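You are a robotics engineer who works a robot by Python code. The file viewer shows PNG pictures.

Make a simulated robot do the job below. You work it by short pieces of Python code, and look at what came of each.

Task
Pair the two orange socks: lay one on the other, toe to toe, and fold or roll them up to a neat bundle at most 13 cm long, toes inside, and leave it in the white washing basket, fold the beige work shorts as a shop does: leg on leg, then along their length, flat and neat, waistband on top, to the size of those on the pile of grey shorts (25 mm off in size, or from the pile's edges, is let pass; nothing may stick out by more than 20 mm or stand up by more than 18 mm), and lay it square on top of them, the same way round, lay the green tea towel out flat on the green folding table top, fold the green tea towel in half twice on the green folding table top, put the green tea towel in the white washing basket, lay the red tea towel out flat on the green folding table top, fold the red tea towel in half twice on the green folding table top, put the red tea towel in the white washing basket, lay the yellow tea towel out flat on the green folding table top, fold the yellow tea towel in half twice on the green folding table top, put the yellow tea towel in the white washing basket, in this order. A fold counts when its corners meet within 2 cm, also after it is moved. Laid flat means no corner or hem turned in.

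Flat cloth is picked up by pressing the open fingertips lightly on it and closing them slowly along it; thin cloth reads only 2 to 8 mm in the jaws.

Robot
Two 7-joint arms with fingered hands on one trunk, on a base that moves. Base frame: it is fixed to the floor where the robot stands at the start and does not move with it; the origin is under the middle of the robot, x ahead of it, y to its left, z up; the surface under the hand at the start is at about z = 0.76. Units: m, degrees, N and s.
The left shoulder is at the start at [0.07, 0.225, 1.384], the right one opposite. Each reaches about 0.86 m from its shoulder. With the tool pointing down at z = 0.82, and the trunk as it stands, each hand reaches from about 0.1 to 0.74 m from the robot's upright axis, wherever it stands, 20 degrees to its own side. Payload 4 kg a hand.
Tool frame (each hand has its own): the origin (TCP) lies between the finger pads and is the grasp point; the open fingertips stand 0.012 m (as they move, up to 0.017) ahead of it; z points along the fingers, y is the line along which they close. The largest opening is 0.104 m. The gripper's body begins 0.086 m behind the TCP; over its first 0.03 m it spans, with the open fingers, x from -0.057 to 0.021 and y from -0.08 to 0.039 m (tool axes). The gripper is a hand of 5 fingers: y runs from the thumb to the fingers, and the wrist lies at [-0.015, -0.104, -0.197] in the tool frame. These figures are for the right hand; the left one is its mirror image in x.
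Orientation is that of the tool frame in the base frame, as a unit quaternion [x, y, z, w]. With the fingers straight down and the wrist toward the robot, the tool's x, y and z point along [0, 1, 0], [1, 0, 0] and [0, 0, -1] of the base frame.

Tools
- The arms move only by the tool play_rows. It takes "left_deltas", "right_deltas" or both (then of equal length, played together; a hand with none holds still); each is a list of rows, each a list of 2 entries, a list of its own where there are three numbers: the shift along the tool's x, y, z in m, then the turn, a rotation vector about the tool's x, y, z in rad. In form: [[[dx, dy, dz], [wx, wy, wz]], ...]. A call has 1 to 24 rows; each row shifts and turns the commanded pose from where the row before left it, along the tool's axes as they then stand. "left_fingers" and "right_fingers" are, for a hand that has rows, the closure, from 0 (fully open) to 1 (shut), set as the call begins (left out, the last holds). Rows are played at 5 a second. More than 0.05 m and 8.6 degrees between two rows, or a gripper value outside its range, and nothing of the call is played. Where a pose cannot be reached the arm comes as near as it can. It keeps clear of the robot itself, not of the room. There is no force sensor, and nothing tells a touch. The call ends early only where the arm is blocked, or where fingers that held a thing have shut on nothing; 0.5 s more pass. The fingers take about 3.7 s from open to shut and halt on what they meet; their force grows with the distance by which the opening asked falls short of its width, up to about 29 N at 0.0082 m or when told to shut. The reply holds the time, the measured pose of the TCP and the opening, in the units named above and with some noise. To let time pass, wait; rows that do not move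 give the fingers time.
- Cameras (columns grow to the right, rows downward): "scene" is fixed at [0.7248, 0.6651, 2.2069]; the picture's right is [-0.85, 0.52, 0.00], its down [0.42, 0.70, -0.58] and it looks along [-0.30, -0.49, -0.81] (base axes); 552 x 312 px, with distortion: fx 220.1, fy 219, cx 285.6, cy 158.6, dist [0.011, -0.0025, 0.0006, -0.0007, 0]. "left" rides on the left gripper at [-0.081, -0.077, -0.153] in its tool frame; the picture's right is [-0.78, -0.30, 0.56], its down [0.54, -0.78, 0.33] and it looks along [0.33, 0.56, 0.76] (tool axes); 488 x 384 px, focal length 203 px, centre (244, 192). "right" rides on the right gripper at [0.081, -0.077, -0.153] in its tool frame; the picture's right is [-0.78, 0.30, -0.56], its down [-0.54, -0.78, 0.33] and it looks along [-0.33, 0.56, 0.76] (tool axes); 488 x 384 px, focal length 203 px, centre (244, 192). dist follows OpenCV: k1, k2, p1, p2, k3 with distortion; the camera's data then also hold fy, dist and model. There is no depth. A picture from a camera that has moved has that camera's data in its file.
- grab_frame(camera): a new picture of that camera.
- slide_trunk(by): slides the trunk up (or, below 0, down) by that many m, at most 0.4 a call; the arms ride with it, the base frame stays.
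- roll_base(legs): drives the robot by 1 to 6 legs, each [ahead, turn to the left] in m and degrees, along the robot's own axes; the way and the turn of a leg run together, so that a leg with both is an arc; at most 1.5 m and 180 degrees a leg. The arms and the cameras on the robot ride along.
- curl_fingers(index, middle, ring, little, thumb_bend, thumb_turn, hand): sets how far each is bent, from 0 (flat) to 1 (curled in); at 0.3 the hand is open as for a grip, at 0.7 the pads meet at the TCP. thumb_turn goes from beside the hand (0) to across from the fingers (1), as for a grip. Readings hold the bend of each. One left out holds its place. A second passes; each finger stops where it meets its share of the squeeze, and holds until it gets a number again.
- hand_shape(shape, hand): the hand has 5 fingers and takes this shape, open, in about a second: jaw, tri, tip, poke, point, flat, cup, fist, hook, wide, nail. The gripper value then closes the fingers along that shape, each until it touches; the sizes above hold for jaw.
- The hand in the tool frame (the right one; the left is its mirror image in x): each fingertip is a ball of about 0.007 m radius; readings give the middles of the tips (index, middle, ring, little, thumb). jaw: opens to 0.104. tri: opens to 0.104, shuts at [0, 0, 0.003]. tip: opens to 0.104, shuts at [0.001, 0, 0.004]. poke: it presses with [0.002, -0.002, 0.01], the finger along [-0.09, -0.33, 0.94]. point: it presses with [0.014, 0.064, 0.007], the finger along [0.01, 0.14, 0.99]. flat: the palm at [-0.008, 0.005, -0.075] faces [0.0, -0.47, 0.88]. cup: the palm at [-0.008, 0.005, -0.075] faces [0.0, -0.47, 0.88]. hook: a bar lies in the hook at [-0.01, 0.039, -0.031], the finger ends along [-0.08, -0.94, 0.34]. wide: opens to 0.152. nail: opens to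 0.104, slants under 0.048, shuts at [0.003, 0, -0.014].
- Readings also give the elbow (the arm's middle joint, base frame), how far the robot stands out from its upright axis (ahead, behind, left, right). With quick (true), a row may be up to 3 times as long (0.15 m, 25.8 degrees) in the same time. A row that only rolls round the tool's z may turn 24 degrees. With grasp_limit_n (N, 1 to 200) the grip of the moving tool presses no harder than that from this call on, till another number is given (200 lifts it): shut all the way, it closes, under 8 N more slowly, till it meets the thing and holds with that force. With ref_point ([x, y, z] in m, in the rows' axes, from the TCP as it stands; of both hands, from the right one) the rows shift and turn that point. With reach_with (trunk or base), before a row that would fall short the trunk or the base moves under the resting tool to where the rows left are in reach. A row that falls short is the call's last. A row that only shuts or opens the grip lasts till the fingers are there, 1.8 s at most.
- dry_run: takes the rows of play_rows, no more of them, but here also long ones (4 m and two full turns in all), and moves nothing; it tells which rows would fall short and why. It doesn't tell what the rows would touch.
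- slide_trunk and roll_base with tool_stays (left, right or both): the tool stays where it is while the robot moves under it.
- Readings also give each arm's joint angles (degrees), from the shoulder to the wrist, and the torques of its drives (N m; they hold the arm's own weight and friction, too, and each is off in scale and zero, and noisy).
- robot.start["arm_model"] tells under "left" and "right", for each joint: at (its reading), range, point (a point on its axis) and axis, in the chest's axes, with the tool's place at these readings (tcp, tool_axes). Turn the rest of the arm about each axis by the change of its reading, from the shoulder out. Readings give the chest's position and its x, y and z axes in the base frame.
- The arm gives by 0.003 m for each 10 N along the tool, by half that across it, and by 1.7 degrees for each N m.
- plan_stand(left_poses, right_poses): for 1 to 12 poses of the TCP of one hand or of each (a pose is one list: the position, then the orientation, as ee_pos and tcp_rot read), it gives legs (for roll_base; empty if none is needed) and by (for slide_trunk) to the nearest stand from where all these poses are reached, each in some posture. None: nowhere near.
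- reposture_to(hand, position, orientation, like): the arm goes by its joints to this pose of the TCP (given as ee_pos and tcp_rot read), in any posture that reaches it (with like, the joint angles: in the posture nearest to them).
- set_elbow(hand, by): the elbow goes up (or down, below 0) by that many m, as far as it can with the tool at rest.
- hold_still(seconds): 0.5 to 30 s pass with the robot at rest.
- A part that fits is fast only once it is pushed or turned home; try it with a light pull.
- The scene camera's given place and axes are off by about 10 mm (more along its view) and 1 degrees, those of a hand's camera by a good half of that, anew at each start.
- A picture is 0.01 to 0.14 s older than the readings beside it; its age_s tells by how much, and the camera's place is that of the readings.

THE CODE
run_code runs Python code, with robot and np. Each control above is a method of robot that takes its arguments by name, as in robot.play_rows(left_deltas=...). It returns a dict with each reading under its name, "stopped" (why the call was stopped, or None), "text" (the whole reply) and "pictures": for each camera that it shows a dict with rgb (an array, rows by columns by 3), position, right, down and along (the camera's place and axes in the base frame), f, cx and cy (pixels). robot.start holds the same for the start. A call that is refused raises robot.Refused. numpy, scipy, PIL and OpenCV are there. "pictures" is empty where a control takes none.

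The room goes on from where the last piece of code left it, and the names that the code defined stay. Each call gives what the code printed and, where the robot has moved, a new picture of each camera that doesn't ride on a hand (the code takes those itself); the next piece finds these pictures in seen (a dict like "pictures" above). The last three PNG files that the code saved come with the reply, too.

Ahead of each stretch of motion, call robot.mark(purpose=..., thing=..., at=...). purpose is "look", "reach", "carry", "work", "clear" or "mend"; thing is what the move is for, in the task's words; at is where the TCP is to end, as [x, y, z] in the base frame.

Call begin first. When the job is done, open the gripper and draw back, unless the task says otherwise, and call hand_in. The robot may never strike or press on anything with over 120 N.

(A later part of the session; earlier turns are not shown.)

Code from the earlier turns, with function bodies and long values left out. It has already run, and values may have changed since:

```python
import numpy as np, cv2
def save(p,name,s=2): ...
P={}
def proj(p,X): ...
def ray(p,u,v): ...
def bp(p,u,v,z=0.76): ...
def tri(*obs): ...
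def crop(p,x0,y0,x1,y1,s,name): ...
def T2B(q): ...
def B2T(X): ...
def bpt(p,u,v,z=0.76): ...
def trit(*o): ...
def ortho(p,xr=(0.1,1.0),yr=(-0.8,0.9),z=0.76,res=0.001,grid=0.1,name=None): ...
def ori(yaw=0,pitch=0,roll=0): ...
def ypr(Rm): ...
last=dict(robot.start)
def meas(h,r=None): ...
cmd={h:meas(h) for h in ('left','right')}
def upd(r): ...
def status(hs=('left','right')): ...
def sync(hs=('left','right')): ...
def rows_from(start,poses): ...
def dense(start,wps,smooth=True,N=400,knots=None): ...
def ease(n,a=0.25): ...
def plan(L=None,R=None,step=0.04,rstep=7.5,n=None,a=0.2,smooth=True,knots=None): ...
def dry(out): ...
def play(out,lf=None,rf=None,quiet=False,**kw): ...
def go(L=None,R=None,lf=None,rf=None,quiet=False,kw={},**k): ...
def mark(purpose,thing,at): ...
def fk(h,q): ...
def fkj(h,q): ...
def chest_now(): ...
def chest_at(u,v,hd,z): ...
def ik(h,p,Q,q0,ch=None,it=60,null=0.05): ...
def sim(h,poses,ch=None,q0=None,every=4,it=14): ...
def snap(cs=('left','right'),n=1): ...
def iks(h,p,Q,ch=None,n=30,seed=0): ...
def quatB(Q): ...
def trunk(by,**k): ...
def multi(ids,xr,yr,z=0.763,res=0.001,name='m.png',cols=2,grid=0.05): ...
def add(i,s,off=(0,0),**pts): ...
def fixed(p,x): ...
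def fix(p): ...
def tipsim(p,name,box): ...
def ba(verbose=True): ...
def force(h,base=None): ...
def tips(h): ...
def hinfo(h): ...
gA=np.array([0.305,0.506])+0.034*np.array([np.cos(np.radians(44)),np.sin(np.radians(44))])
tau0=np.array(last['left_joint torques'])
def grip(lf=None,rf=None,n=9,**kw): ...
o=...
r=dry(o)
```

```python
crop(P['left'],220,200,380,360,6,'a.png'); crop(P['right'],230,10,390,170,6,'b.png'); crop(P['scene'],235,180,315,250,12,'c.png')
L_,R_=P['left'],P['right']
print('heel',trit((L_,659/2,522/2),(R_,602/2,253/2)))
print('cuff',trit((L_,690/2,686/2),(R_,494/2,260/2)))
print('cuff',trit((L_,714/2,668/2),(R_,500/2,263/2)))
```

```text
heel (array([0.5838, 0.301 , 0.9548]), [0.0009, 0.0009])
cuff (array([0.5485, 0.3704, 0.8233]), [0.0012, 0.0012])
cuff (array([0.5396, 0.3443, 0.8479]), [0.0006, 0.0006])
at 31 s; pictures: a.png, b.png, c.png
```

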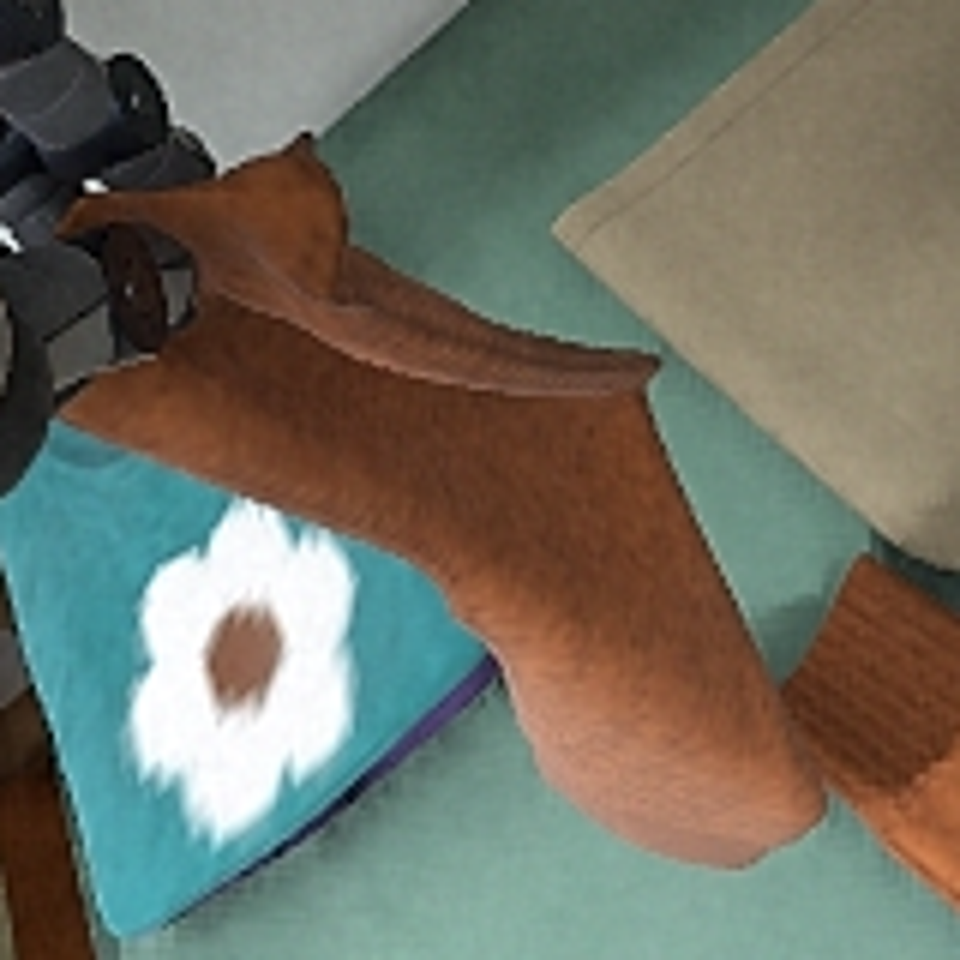

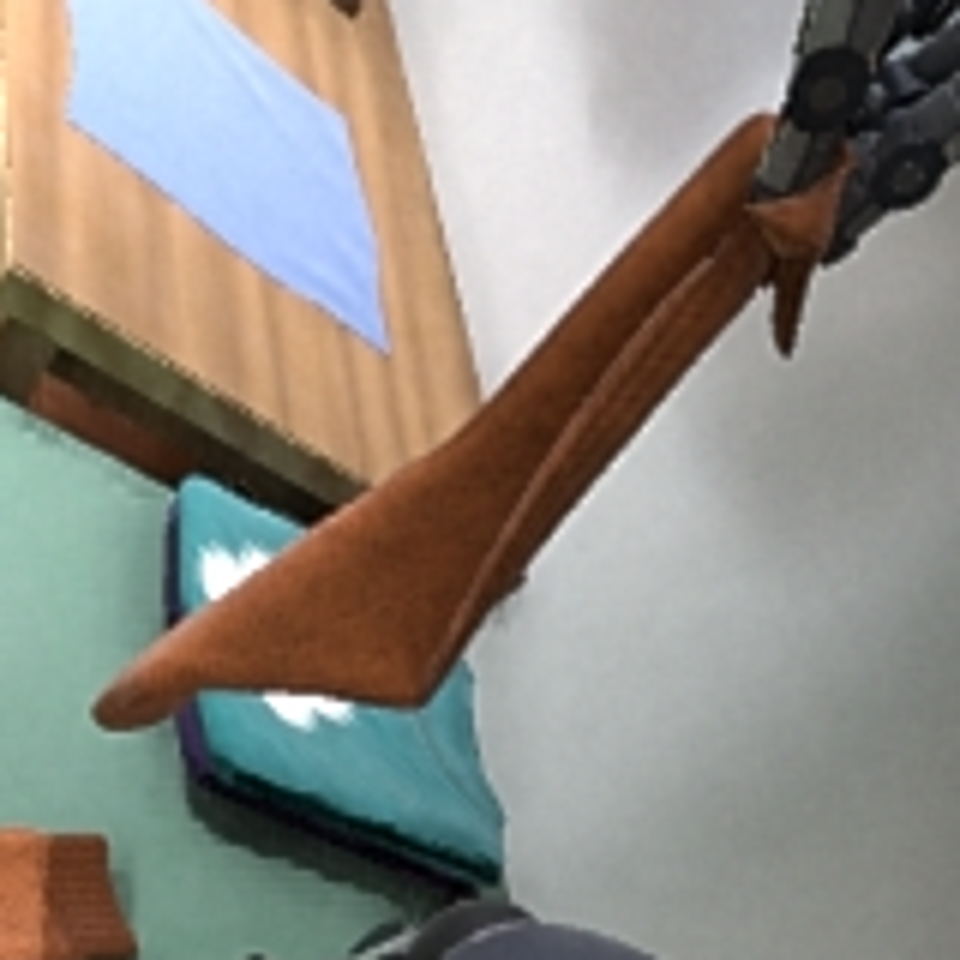

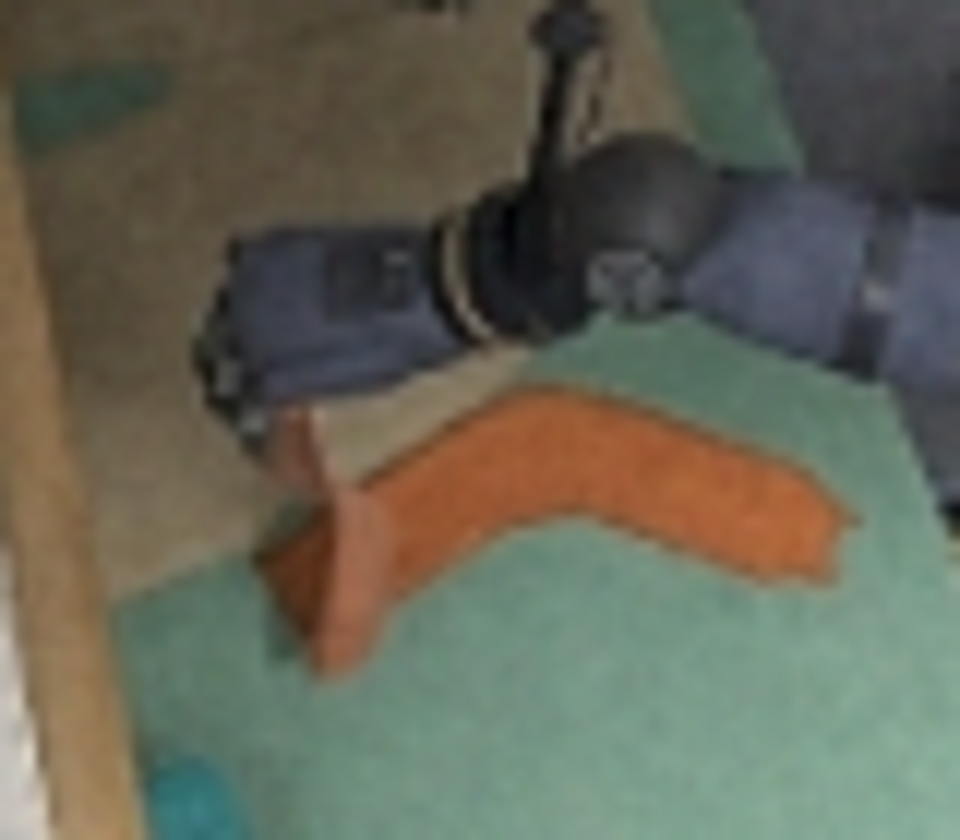

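```python
o=plan(L=[([0.595,0.288,1.075],ori(-33,28)),([0.575,0.288,1.03],ori(-34,26)),([0.50,0.30,0.955],ori(-34,18))],step=0.016,a=0.2)
print(len(o['left'])); r=dry(o)
if 'every row' in r['text']:
    play(o)
    snap(('left','right','scene')); save(P['left'],'left.png'); crop(P['right'],100,50,340,220,5,'b.png')
    multi([P['left'],P['right']],(0.2,0.65),(0.15,0.55),z=0.767,res=0.0006)
```

```text
25
every row is in reach
left fingertips at the last pose, as now bent (base frame): [[0.556, 0.162, 0.951], [0.568, 0.175, 0.951], [0.579, 0.185, 0.954], [0.59, 0.197, 0.967], [0.554, 0.176, 0.95]]
left T [0.5001 0.3003 0.9546] ypr [-33.9  17.9  -0.1] err mm [ 0.1  0.3 -0.4] gap 0.0 elbow [0.11  0.547 1.183] q [73.7, 60.6, -91.5, 105.7, 81.4, -22.2, -4.2]
 t 37.4 base [0.002, -0.0018, 0.4] chest [0.0003 0.0001 1.2339] stopped None
at 38 s; pictures: scene, left.png, b.png, m.png
```

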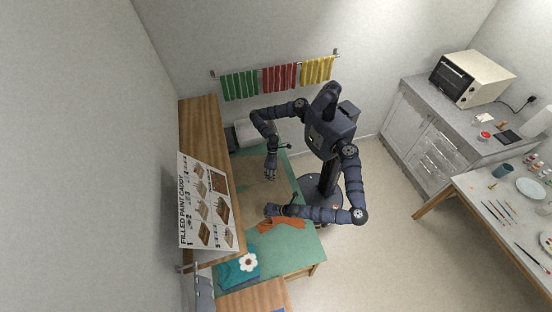

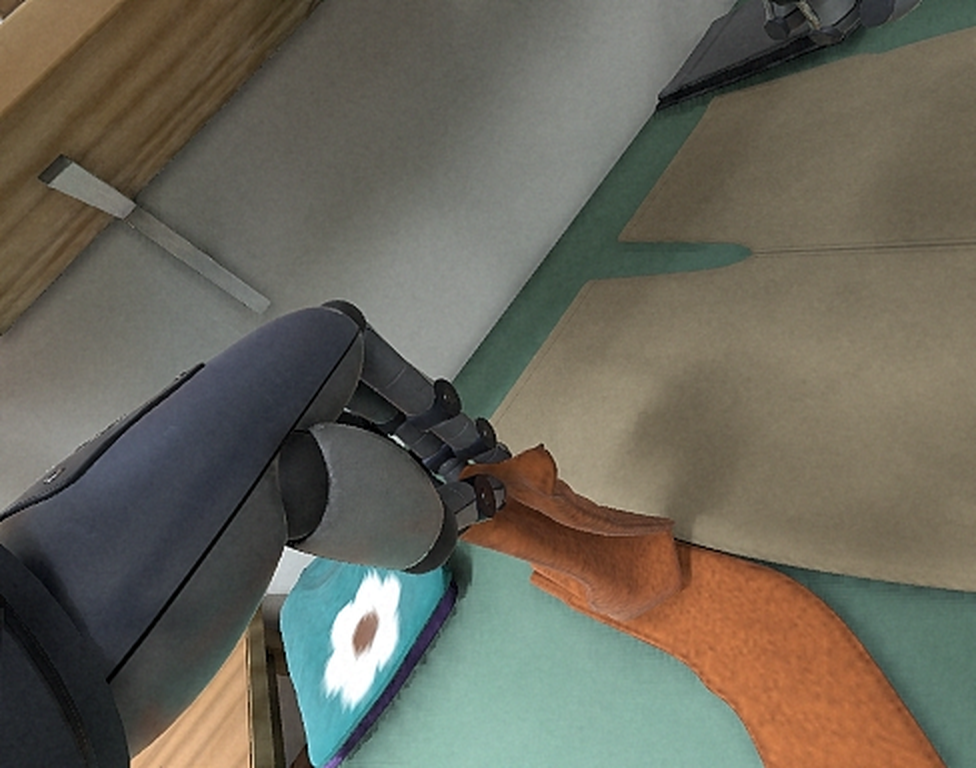

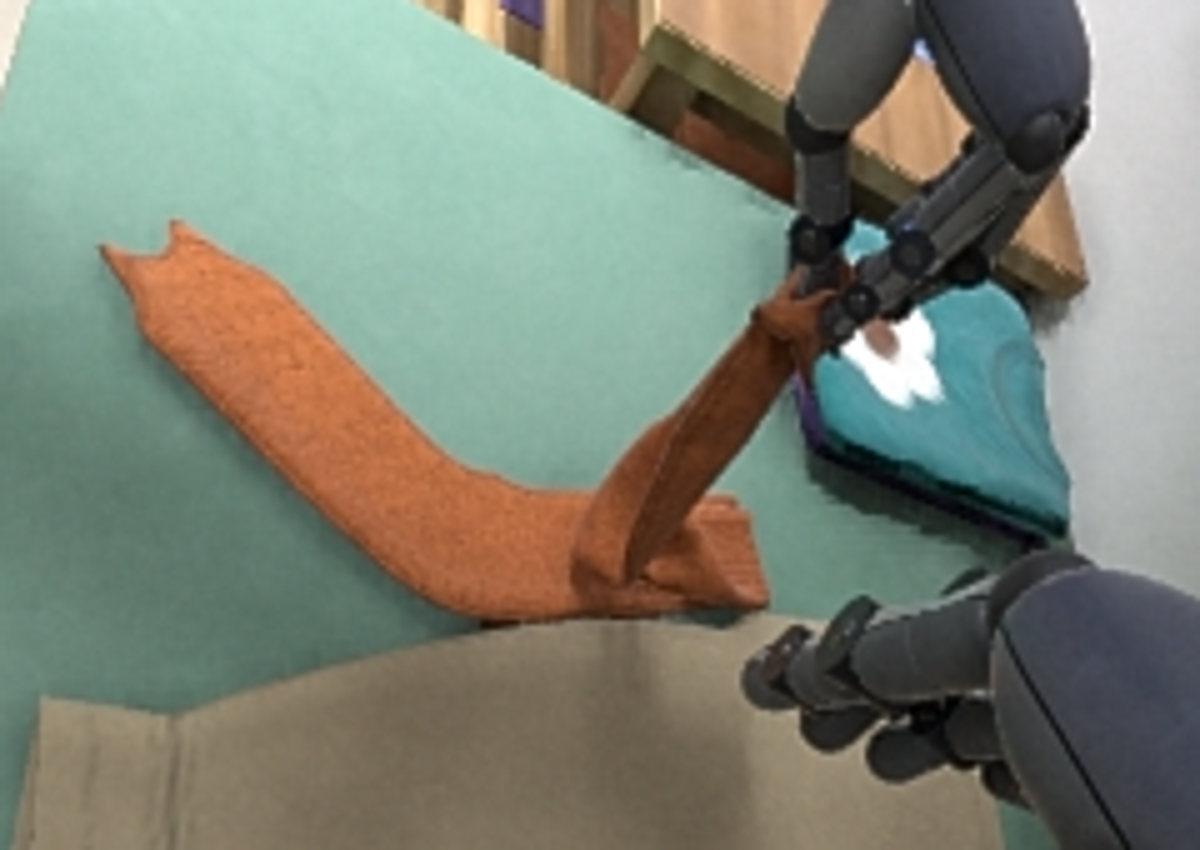

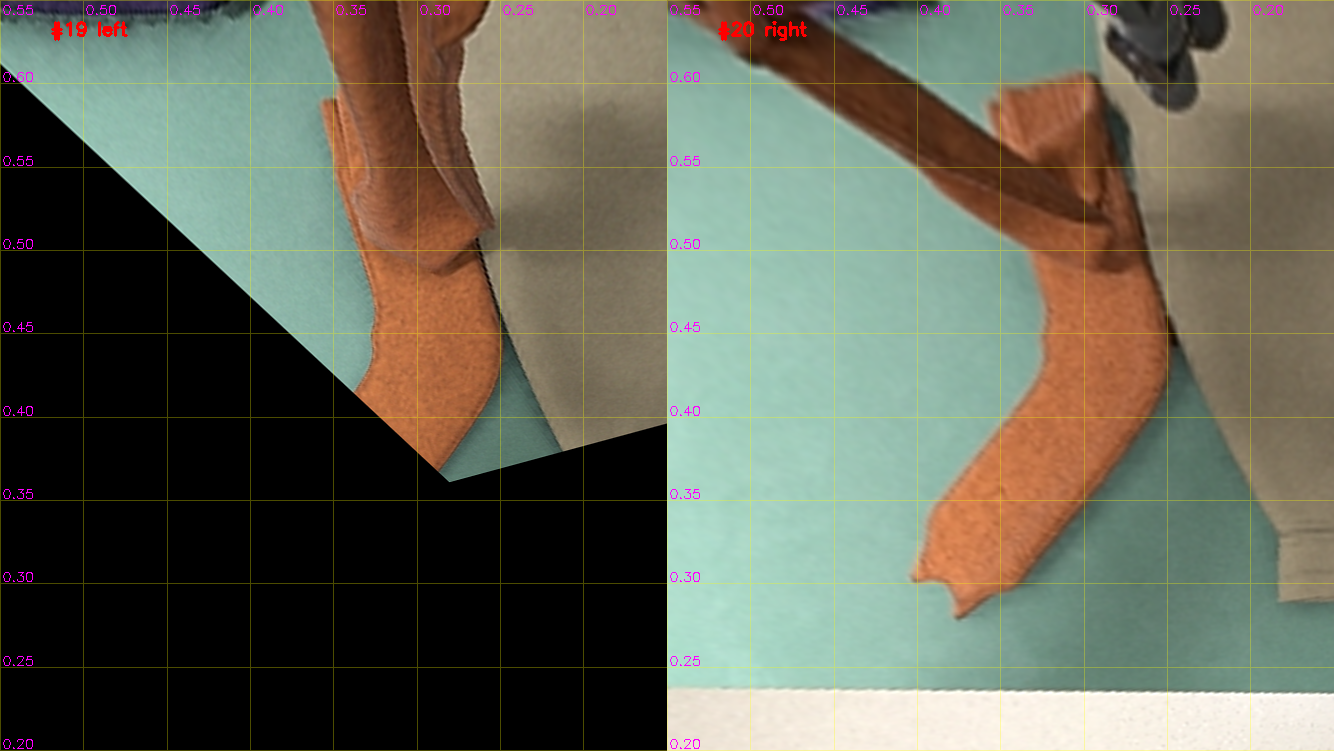

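```python
o=plan(L=[([0.43,0.305,0.895],ori(-34,12)),([0.37,0.335,0.838],ori(-34,6)),([0.328,0.367,0.792],ori(-34,0))],step=0.016,a=0.2)
print(len(o['left']))
play(o)
snap(('left','right')); save(P['left'],'left.png'); crop(P['right'],100,50,340,220,5,'b.png')
multi([P['left'],P['right']],(0.2,0.65),(0.15,0.55),z=0.769,res=0.0006)
```

```text
20
left T [0.3277 0.3677 0.7916] ypr [-34.2   0.   -0.3] err mm [-0.3  0.7 -0.4] gap 0.0 elbow [0.03  0.56  1.172] q [59.8, 73.0, -102.8, 110.6, 66.4, -18.5, -4.0]
 t 42.1 base [0.002, -0.0018, 0.4] chest [0.0002 0.0001 1.2338] stopped None
at 42 s; pictures: scene, left.png, b.png, m.png
```

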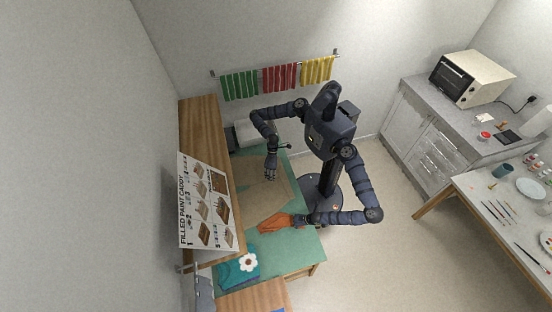

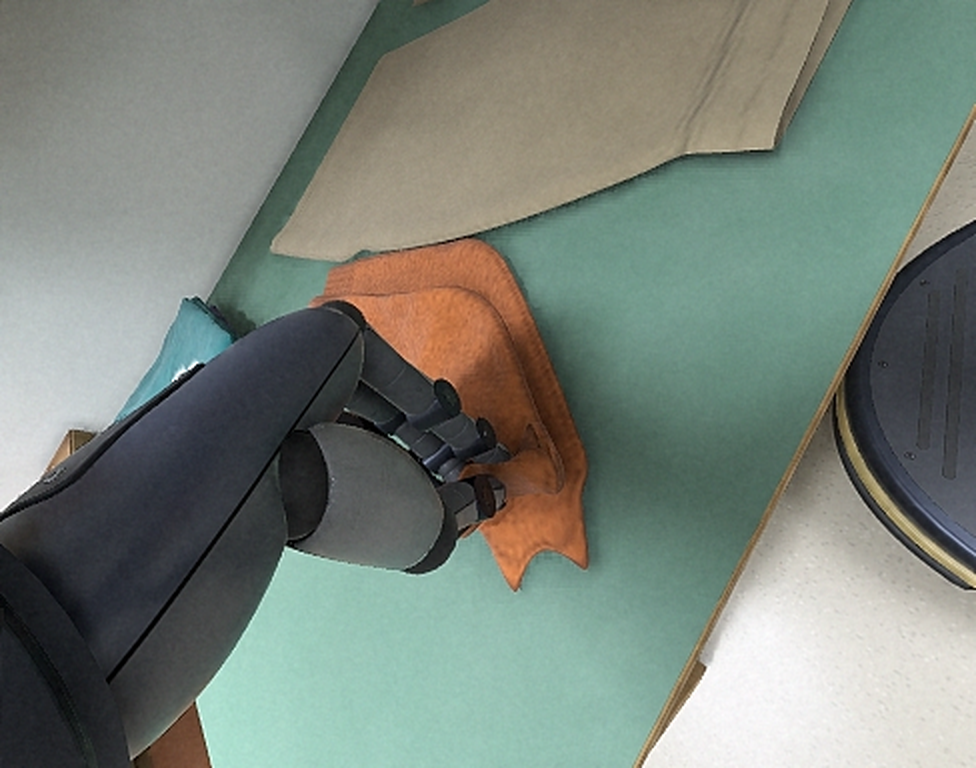

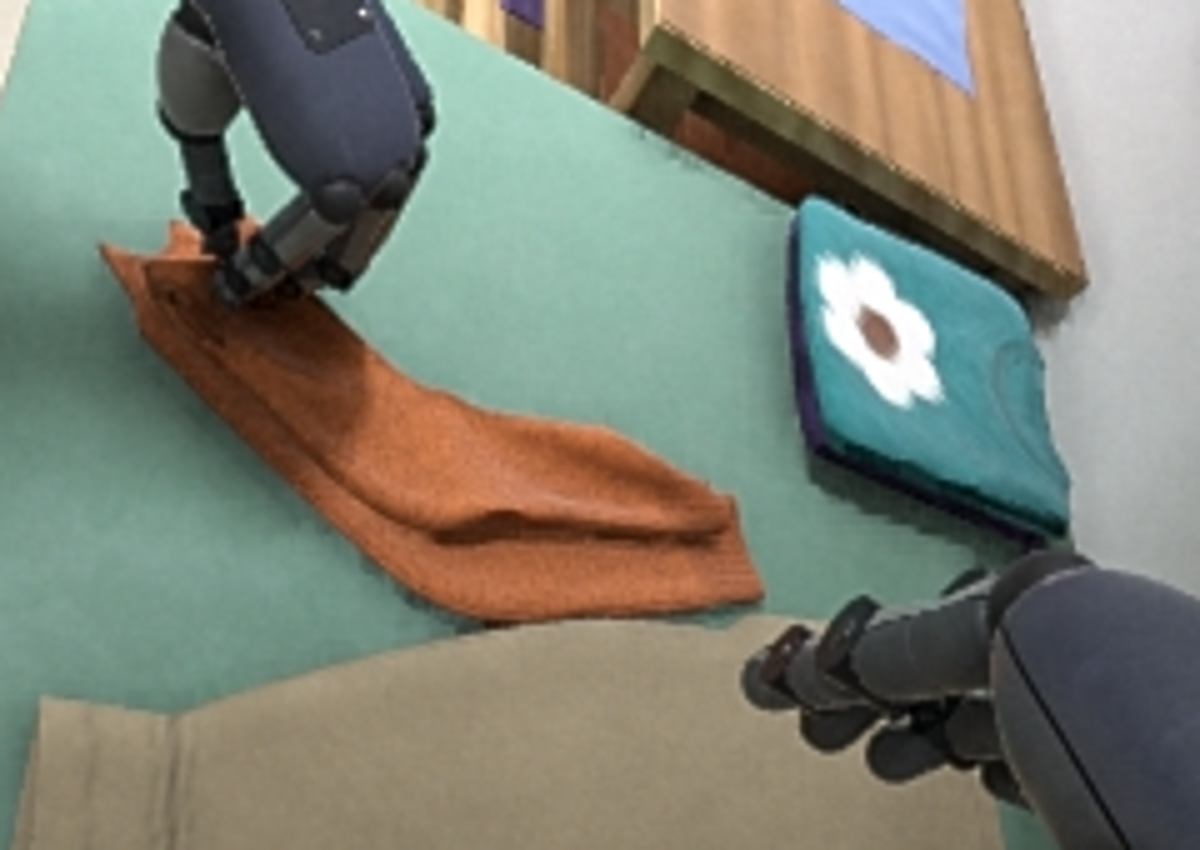

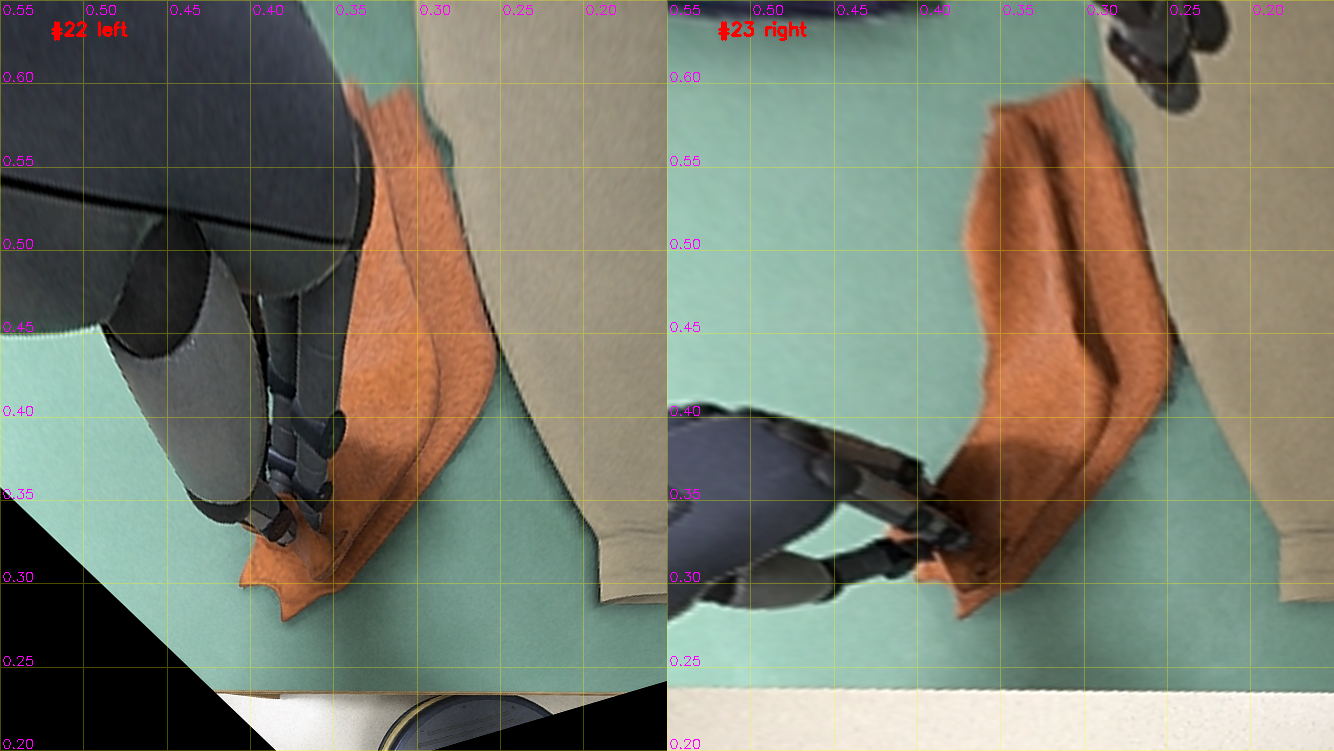

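```python
go(L=[([0.324,0.358,0.784],None)],n=3,quiet=True)
mark('clear','orange sock',[0.31,0.37,0.87])
grip(lf=0.6,n=7)
go(L=[([0.318,0.362,0.82],None),([0.31,0.375,0.88],None)],n=5)
snap(('left','right','scene'),n=2); crop(P['left'],170,130,400,340,5,'a.png'); crop(P['right'],100,50,340,220,5,'b.png')
multi([P['left'],P['right'],P['scene']],(0.2,0.65),(0.2,0.5),z=0.769,res=0.0006,cols=3)
```

```text
left T [0.3099 0.3745 0.8803] ypr [-34.2   0.   -0.3] err mm [-0.1 -0.5  0.3] gap 0.042 elbow [-0.023  0.563  1.211] q [66.1, 84.4, -97.0, 122.7, 77.4, -29.2, -10.8]
 t 46.8 base [0.002, -0.0018, 0.4] chest [0.0002 0.0001 1.2338] stopped None
at 47 s; pictures: scene, a.png, b.png, m.png
```

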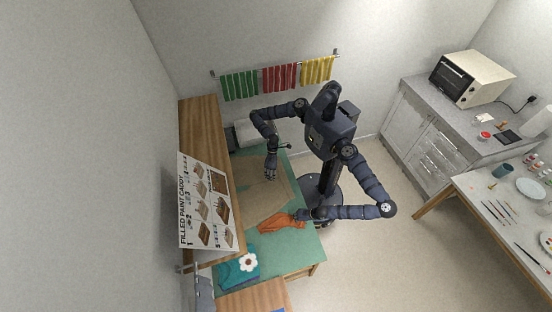

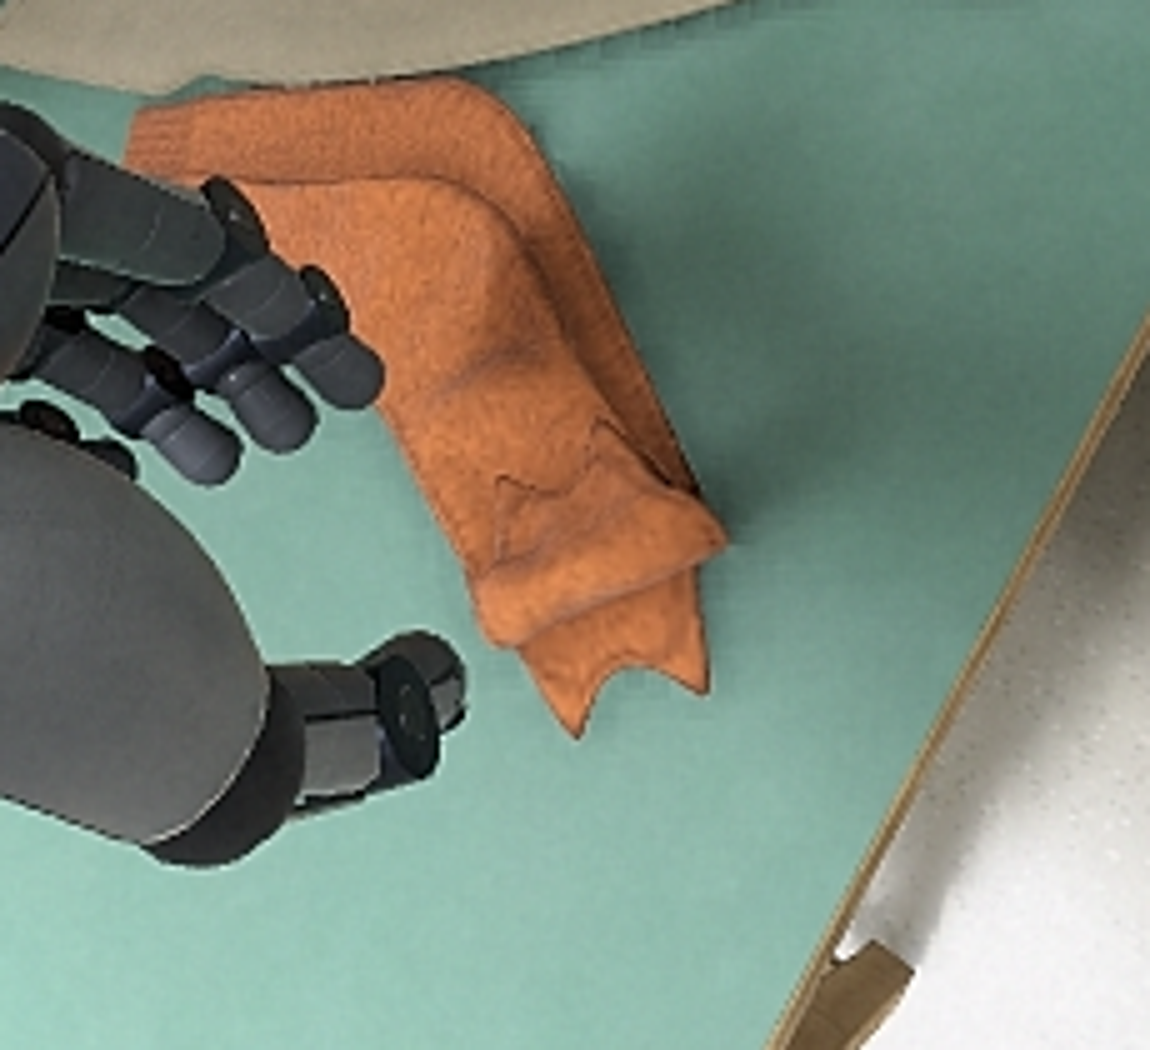

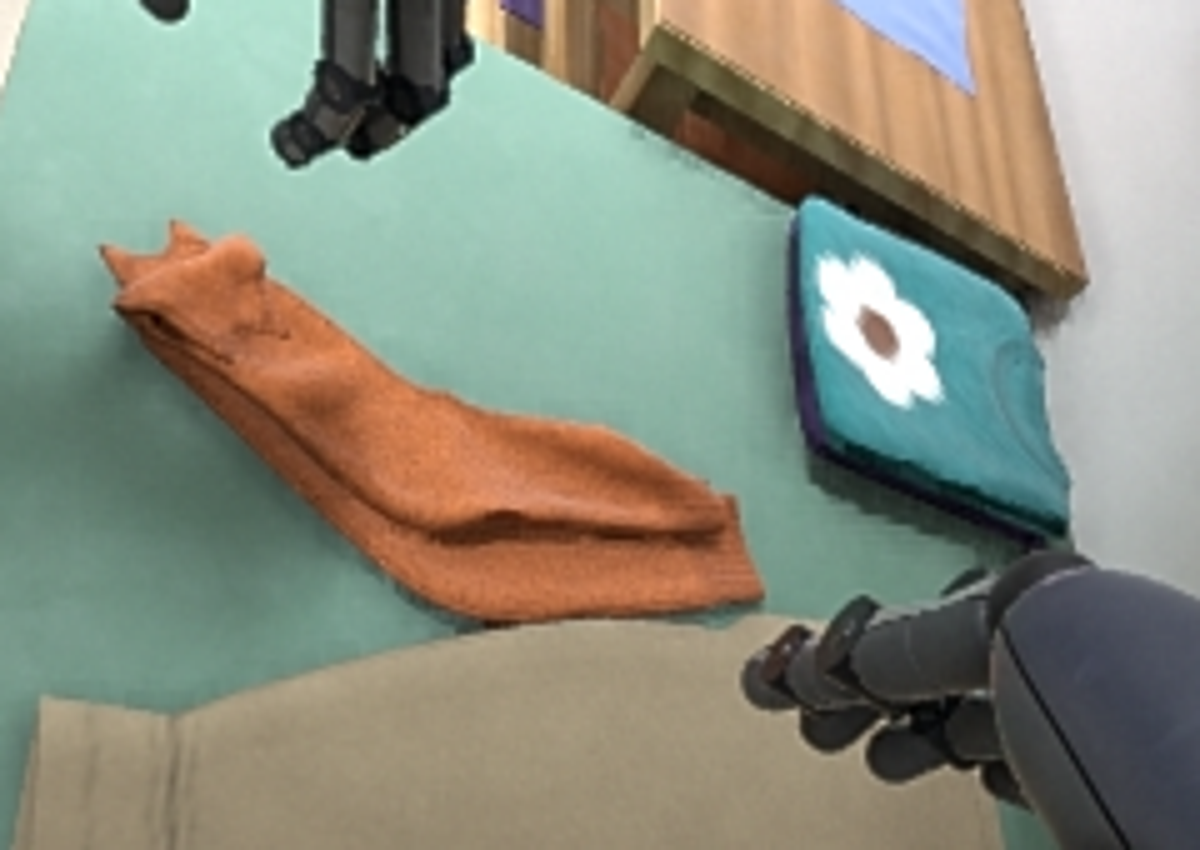

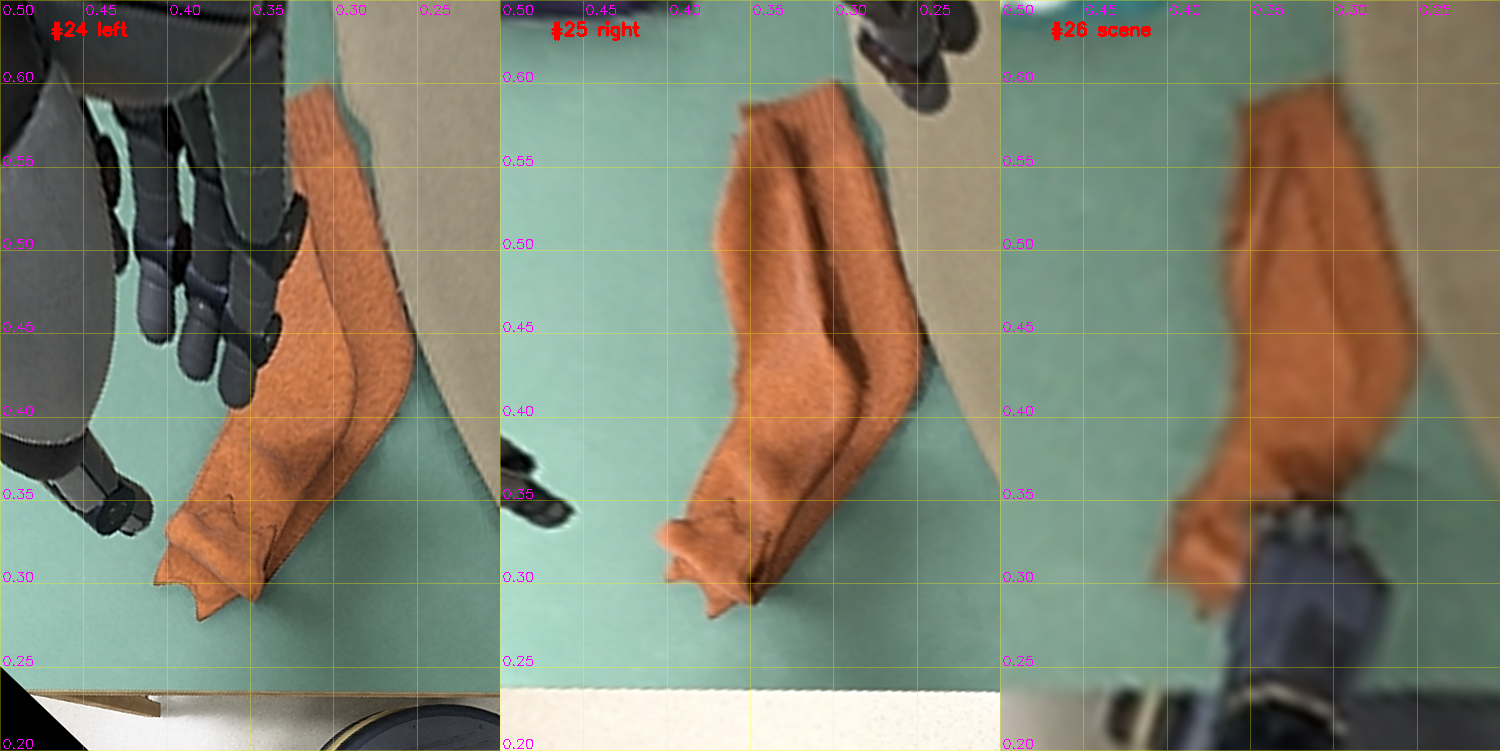

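```python
L_,R_=P['left'],P['right']
def tp(a,b,la=(170,130,5),lb=(100,50,5),A=None,B=None):
    return trit((A or P['left'],la[0]+a[0]/la[2],la[1]+a[1]/la[2]),(B or P['right'],lb[0]+b[0]/lb[2],lb[1]+b[1]/lb[2]))
print('flap tip1',tp((598,418),(235,362)))
print('flap tip2',tp((499,477),(288,337)))
print('crease r',tp((728,543),(114,305)))
print('crease l',tp((492,640),(250,237)))
print('B toe',tp((707,694),(100,243)),tp((578,740),(175,220)))
print('B cuff',tp((135,110),(764,597)))
print('A heel',tp((480,195),(420,528)))
crop(P['right'],170,115,270,185,12,'b.png'); crop(P['scene'],250,200,315,245,16,'c.png')
```

```text
flap tip1 (array([0.3316, 0.335 , 0.7754]), [0.0, 0.0])
flap tip2 (array([0.3517, 0.3616, 0.7699]), [0.001, 0.001])
crease r (array([0.288 , 0.3475, 0.7708]), [0.0007, 0.0007])
crease l (array([0.3294, 0.3996, 0.7762]), [0.0011, 0.0011])
B toe (array([0.2789, 0.3817, 0.7627]), [0.0005, 0.0005]) (array([0.3026, 0.4102, 0.7595]), [0.0001, 0.0001])
B cuff (array([0.6068, 0.3021, 0.7642]), [0.0016, 0.0016])
A heel (array([0.413 , 0.2866, 0.7639]), [0.0014, 0.0014])
at 47 s; pictures: b.png, c.png
```

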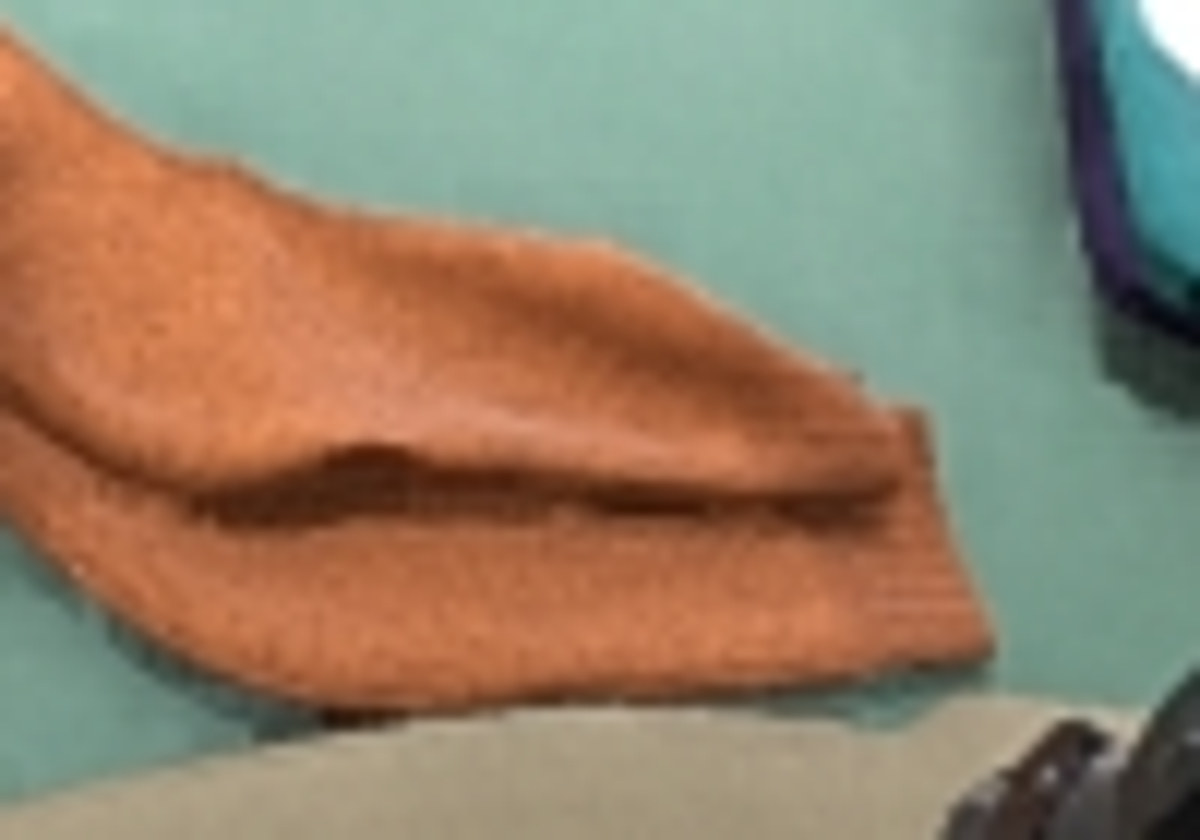

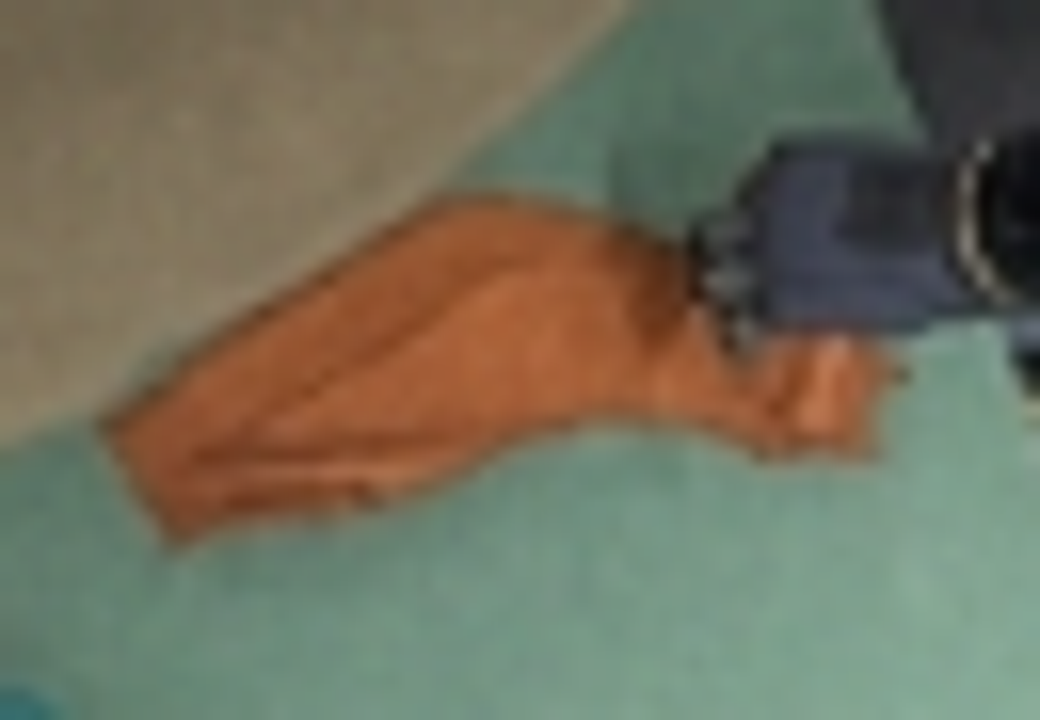

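```python
def tcp_for(h,pt,Q,off):
    "TCP such that tool-frame point off is at pt"
    return np.array(pt,float)-Q@np.array(off)
Q=ori(-36,-15); off=[0.002,0.028,0.004]
d=np.array([-np.cos(np.radians(36)),np.sin(np.radians(36)),0]); s0=np.array([0.346,0.346,0.7755])
mark('mend','orange sock',tcp_for('left',s0+d*0.095,Q,off))
go(L=[(tcp_for('left',s0+[0,0,0.02],Q,off),Q),(tcp_for('left',s0,Q,off),Q)],n=7,quiet=True)
print(tips('left'))
snap(('left',)); crop(P['left'],170,130,400,340,4,'a.png')
go(L=[(tcp_for('left',s0+d*0.05+[0,0,-0.001],Q,off),Q)],n=7,a=0.1,quiet=True)
snap(); crop(P['left'],170,130,400,340,4,'b.png'); crop(P['right'],100,50,340,220,5,'c.png')
```

```text
[[0.3421 0.3408 0.776 ]
 [0.3513 0.3537 0.7757]
 [0.3631 0.3652 0.7785]
 [0.3748 0.3757 0.7904]
 [0.3007 0.3769 0.7915]]
at 51 s; pictures: scene, a.png, b.png, c.png
```

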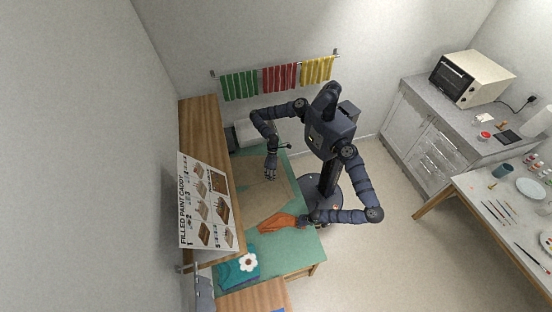

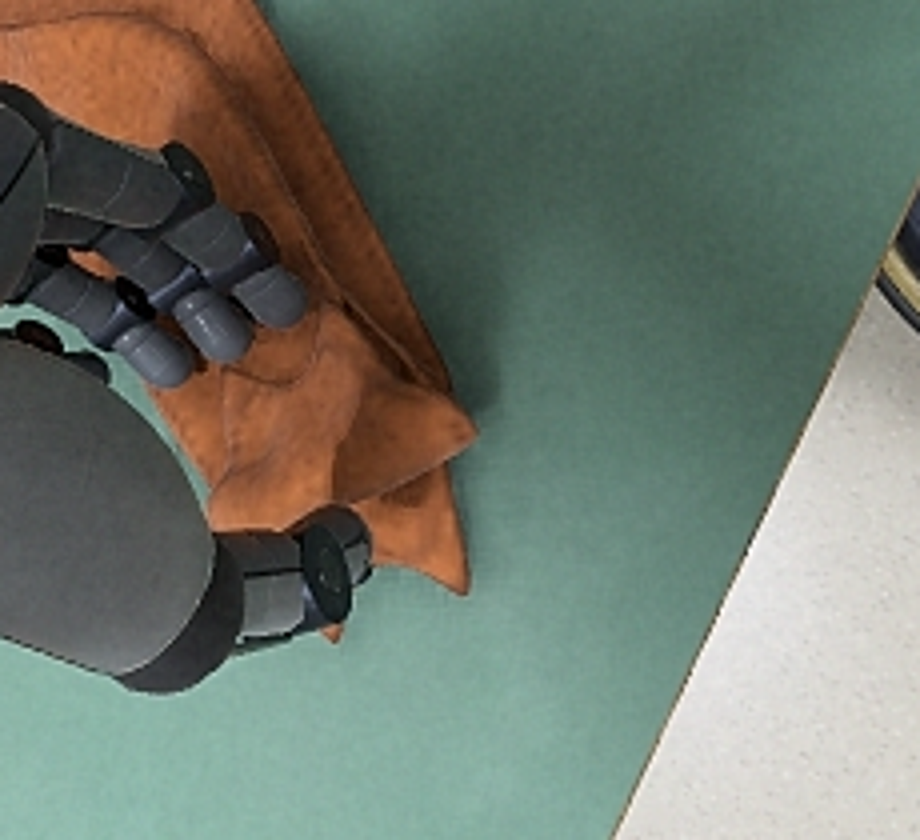

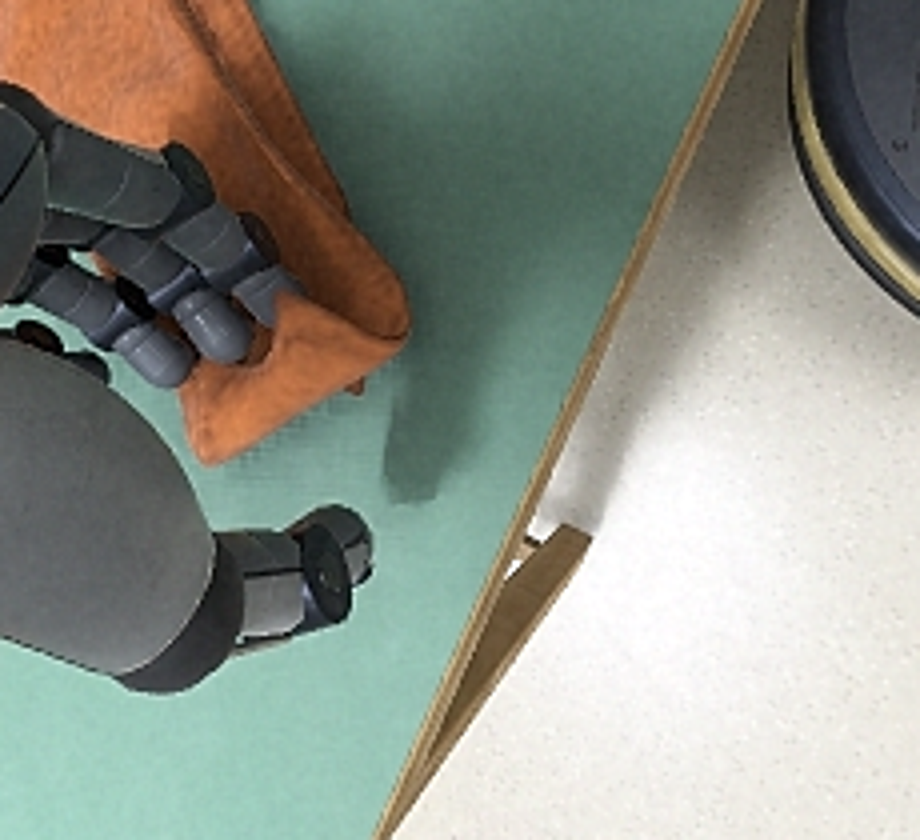

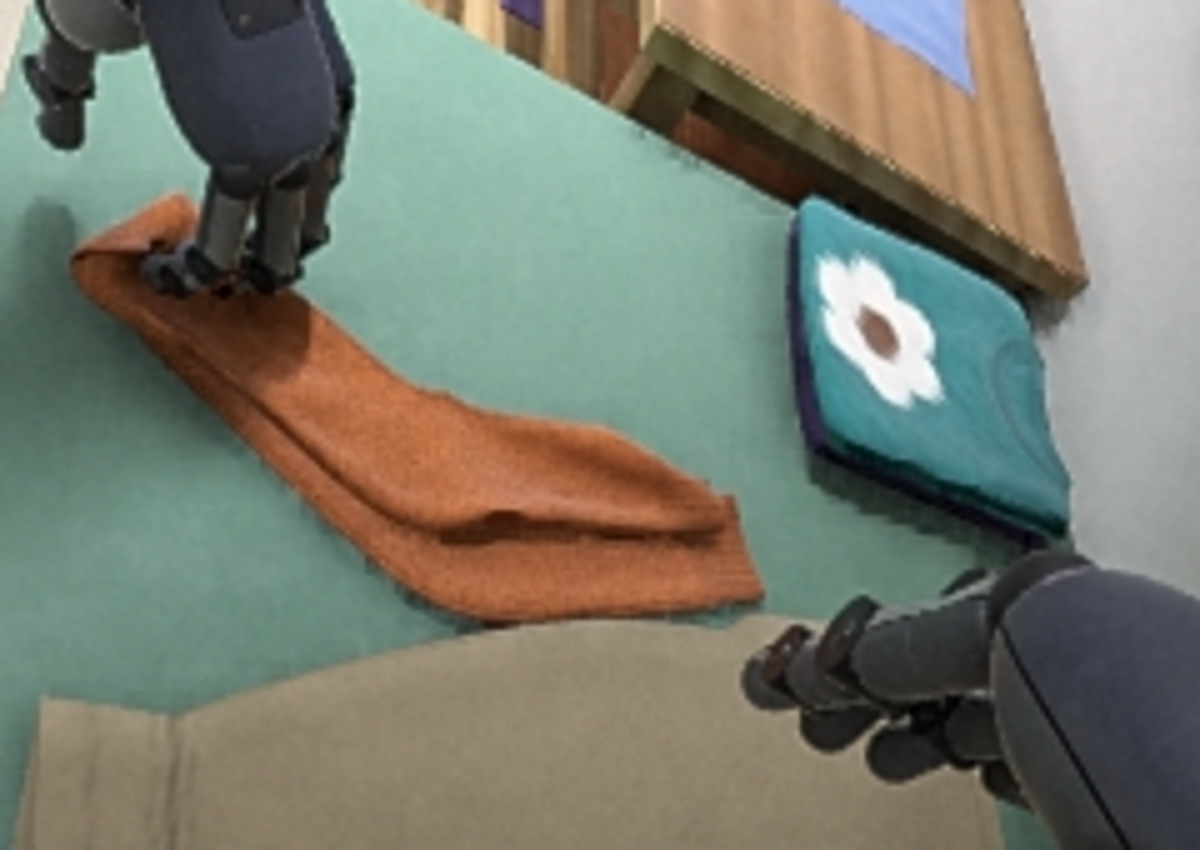

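```python
go(L=[(tcp_for('left',s0+d*0.10+[0,0,-0.002],Q,off),Q),(tcp_for('left',s0+d*0.115+[0,0,0.012],Q,off),Q),([0.27,0.41,0.86],ori(-36,0))],n=13,a=0.1)
snap(('left','right','scene'),n=2); crop(P['left'],170,130,400,340,5,'a.png'); crop(P['right'],80,50,320,220,5,'b.png')
multi([P['left'],P['right'],P['scene']],(0.2,0.65),(0.2,0.5),z=0.768,res=0.0006,cols=3)
```

```text
left T [0.2703 0.4099 0.8597] ypr [-36.1  -0.1  -0.1] err mm [ 0.3 -0.1 -0.3] gap 0.042 elbow [-0.057  0.558  1.223] q [64.5, 90.6, -100.9, 120.0, 92.6, -24.7, -33.2]
 t 53.5 base [0.002, -0.0018, 0.4] chest [0.0003 0.0002 1.2337] stopped None
at 54 s; pictures: scene, a.png, b.png, m.png
```

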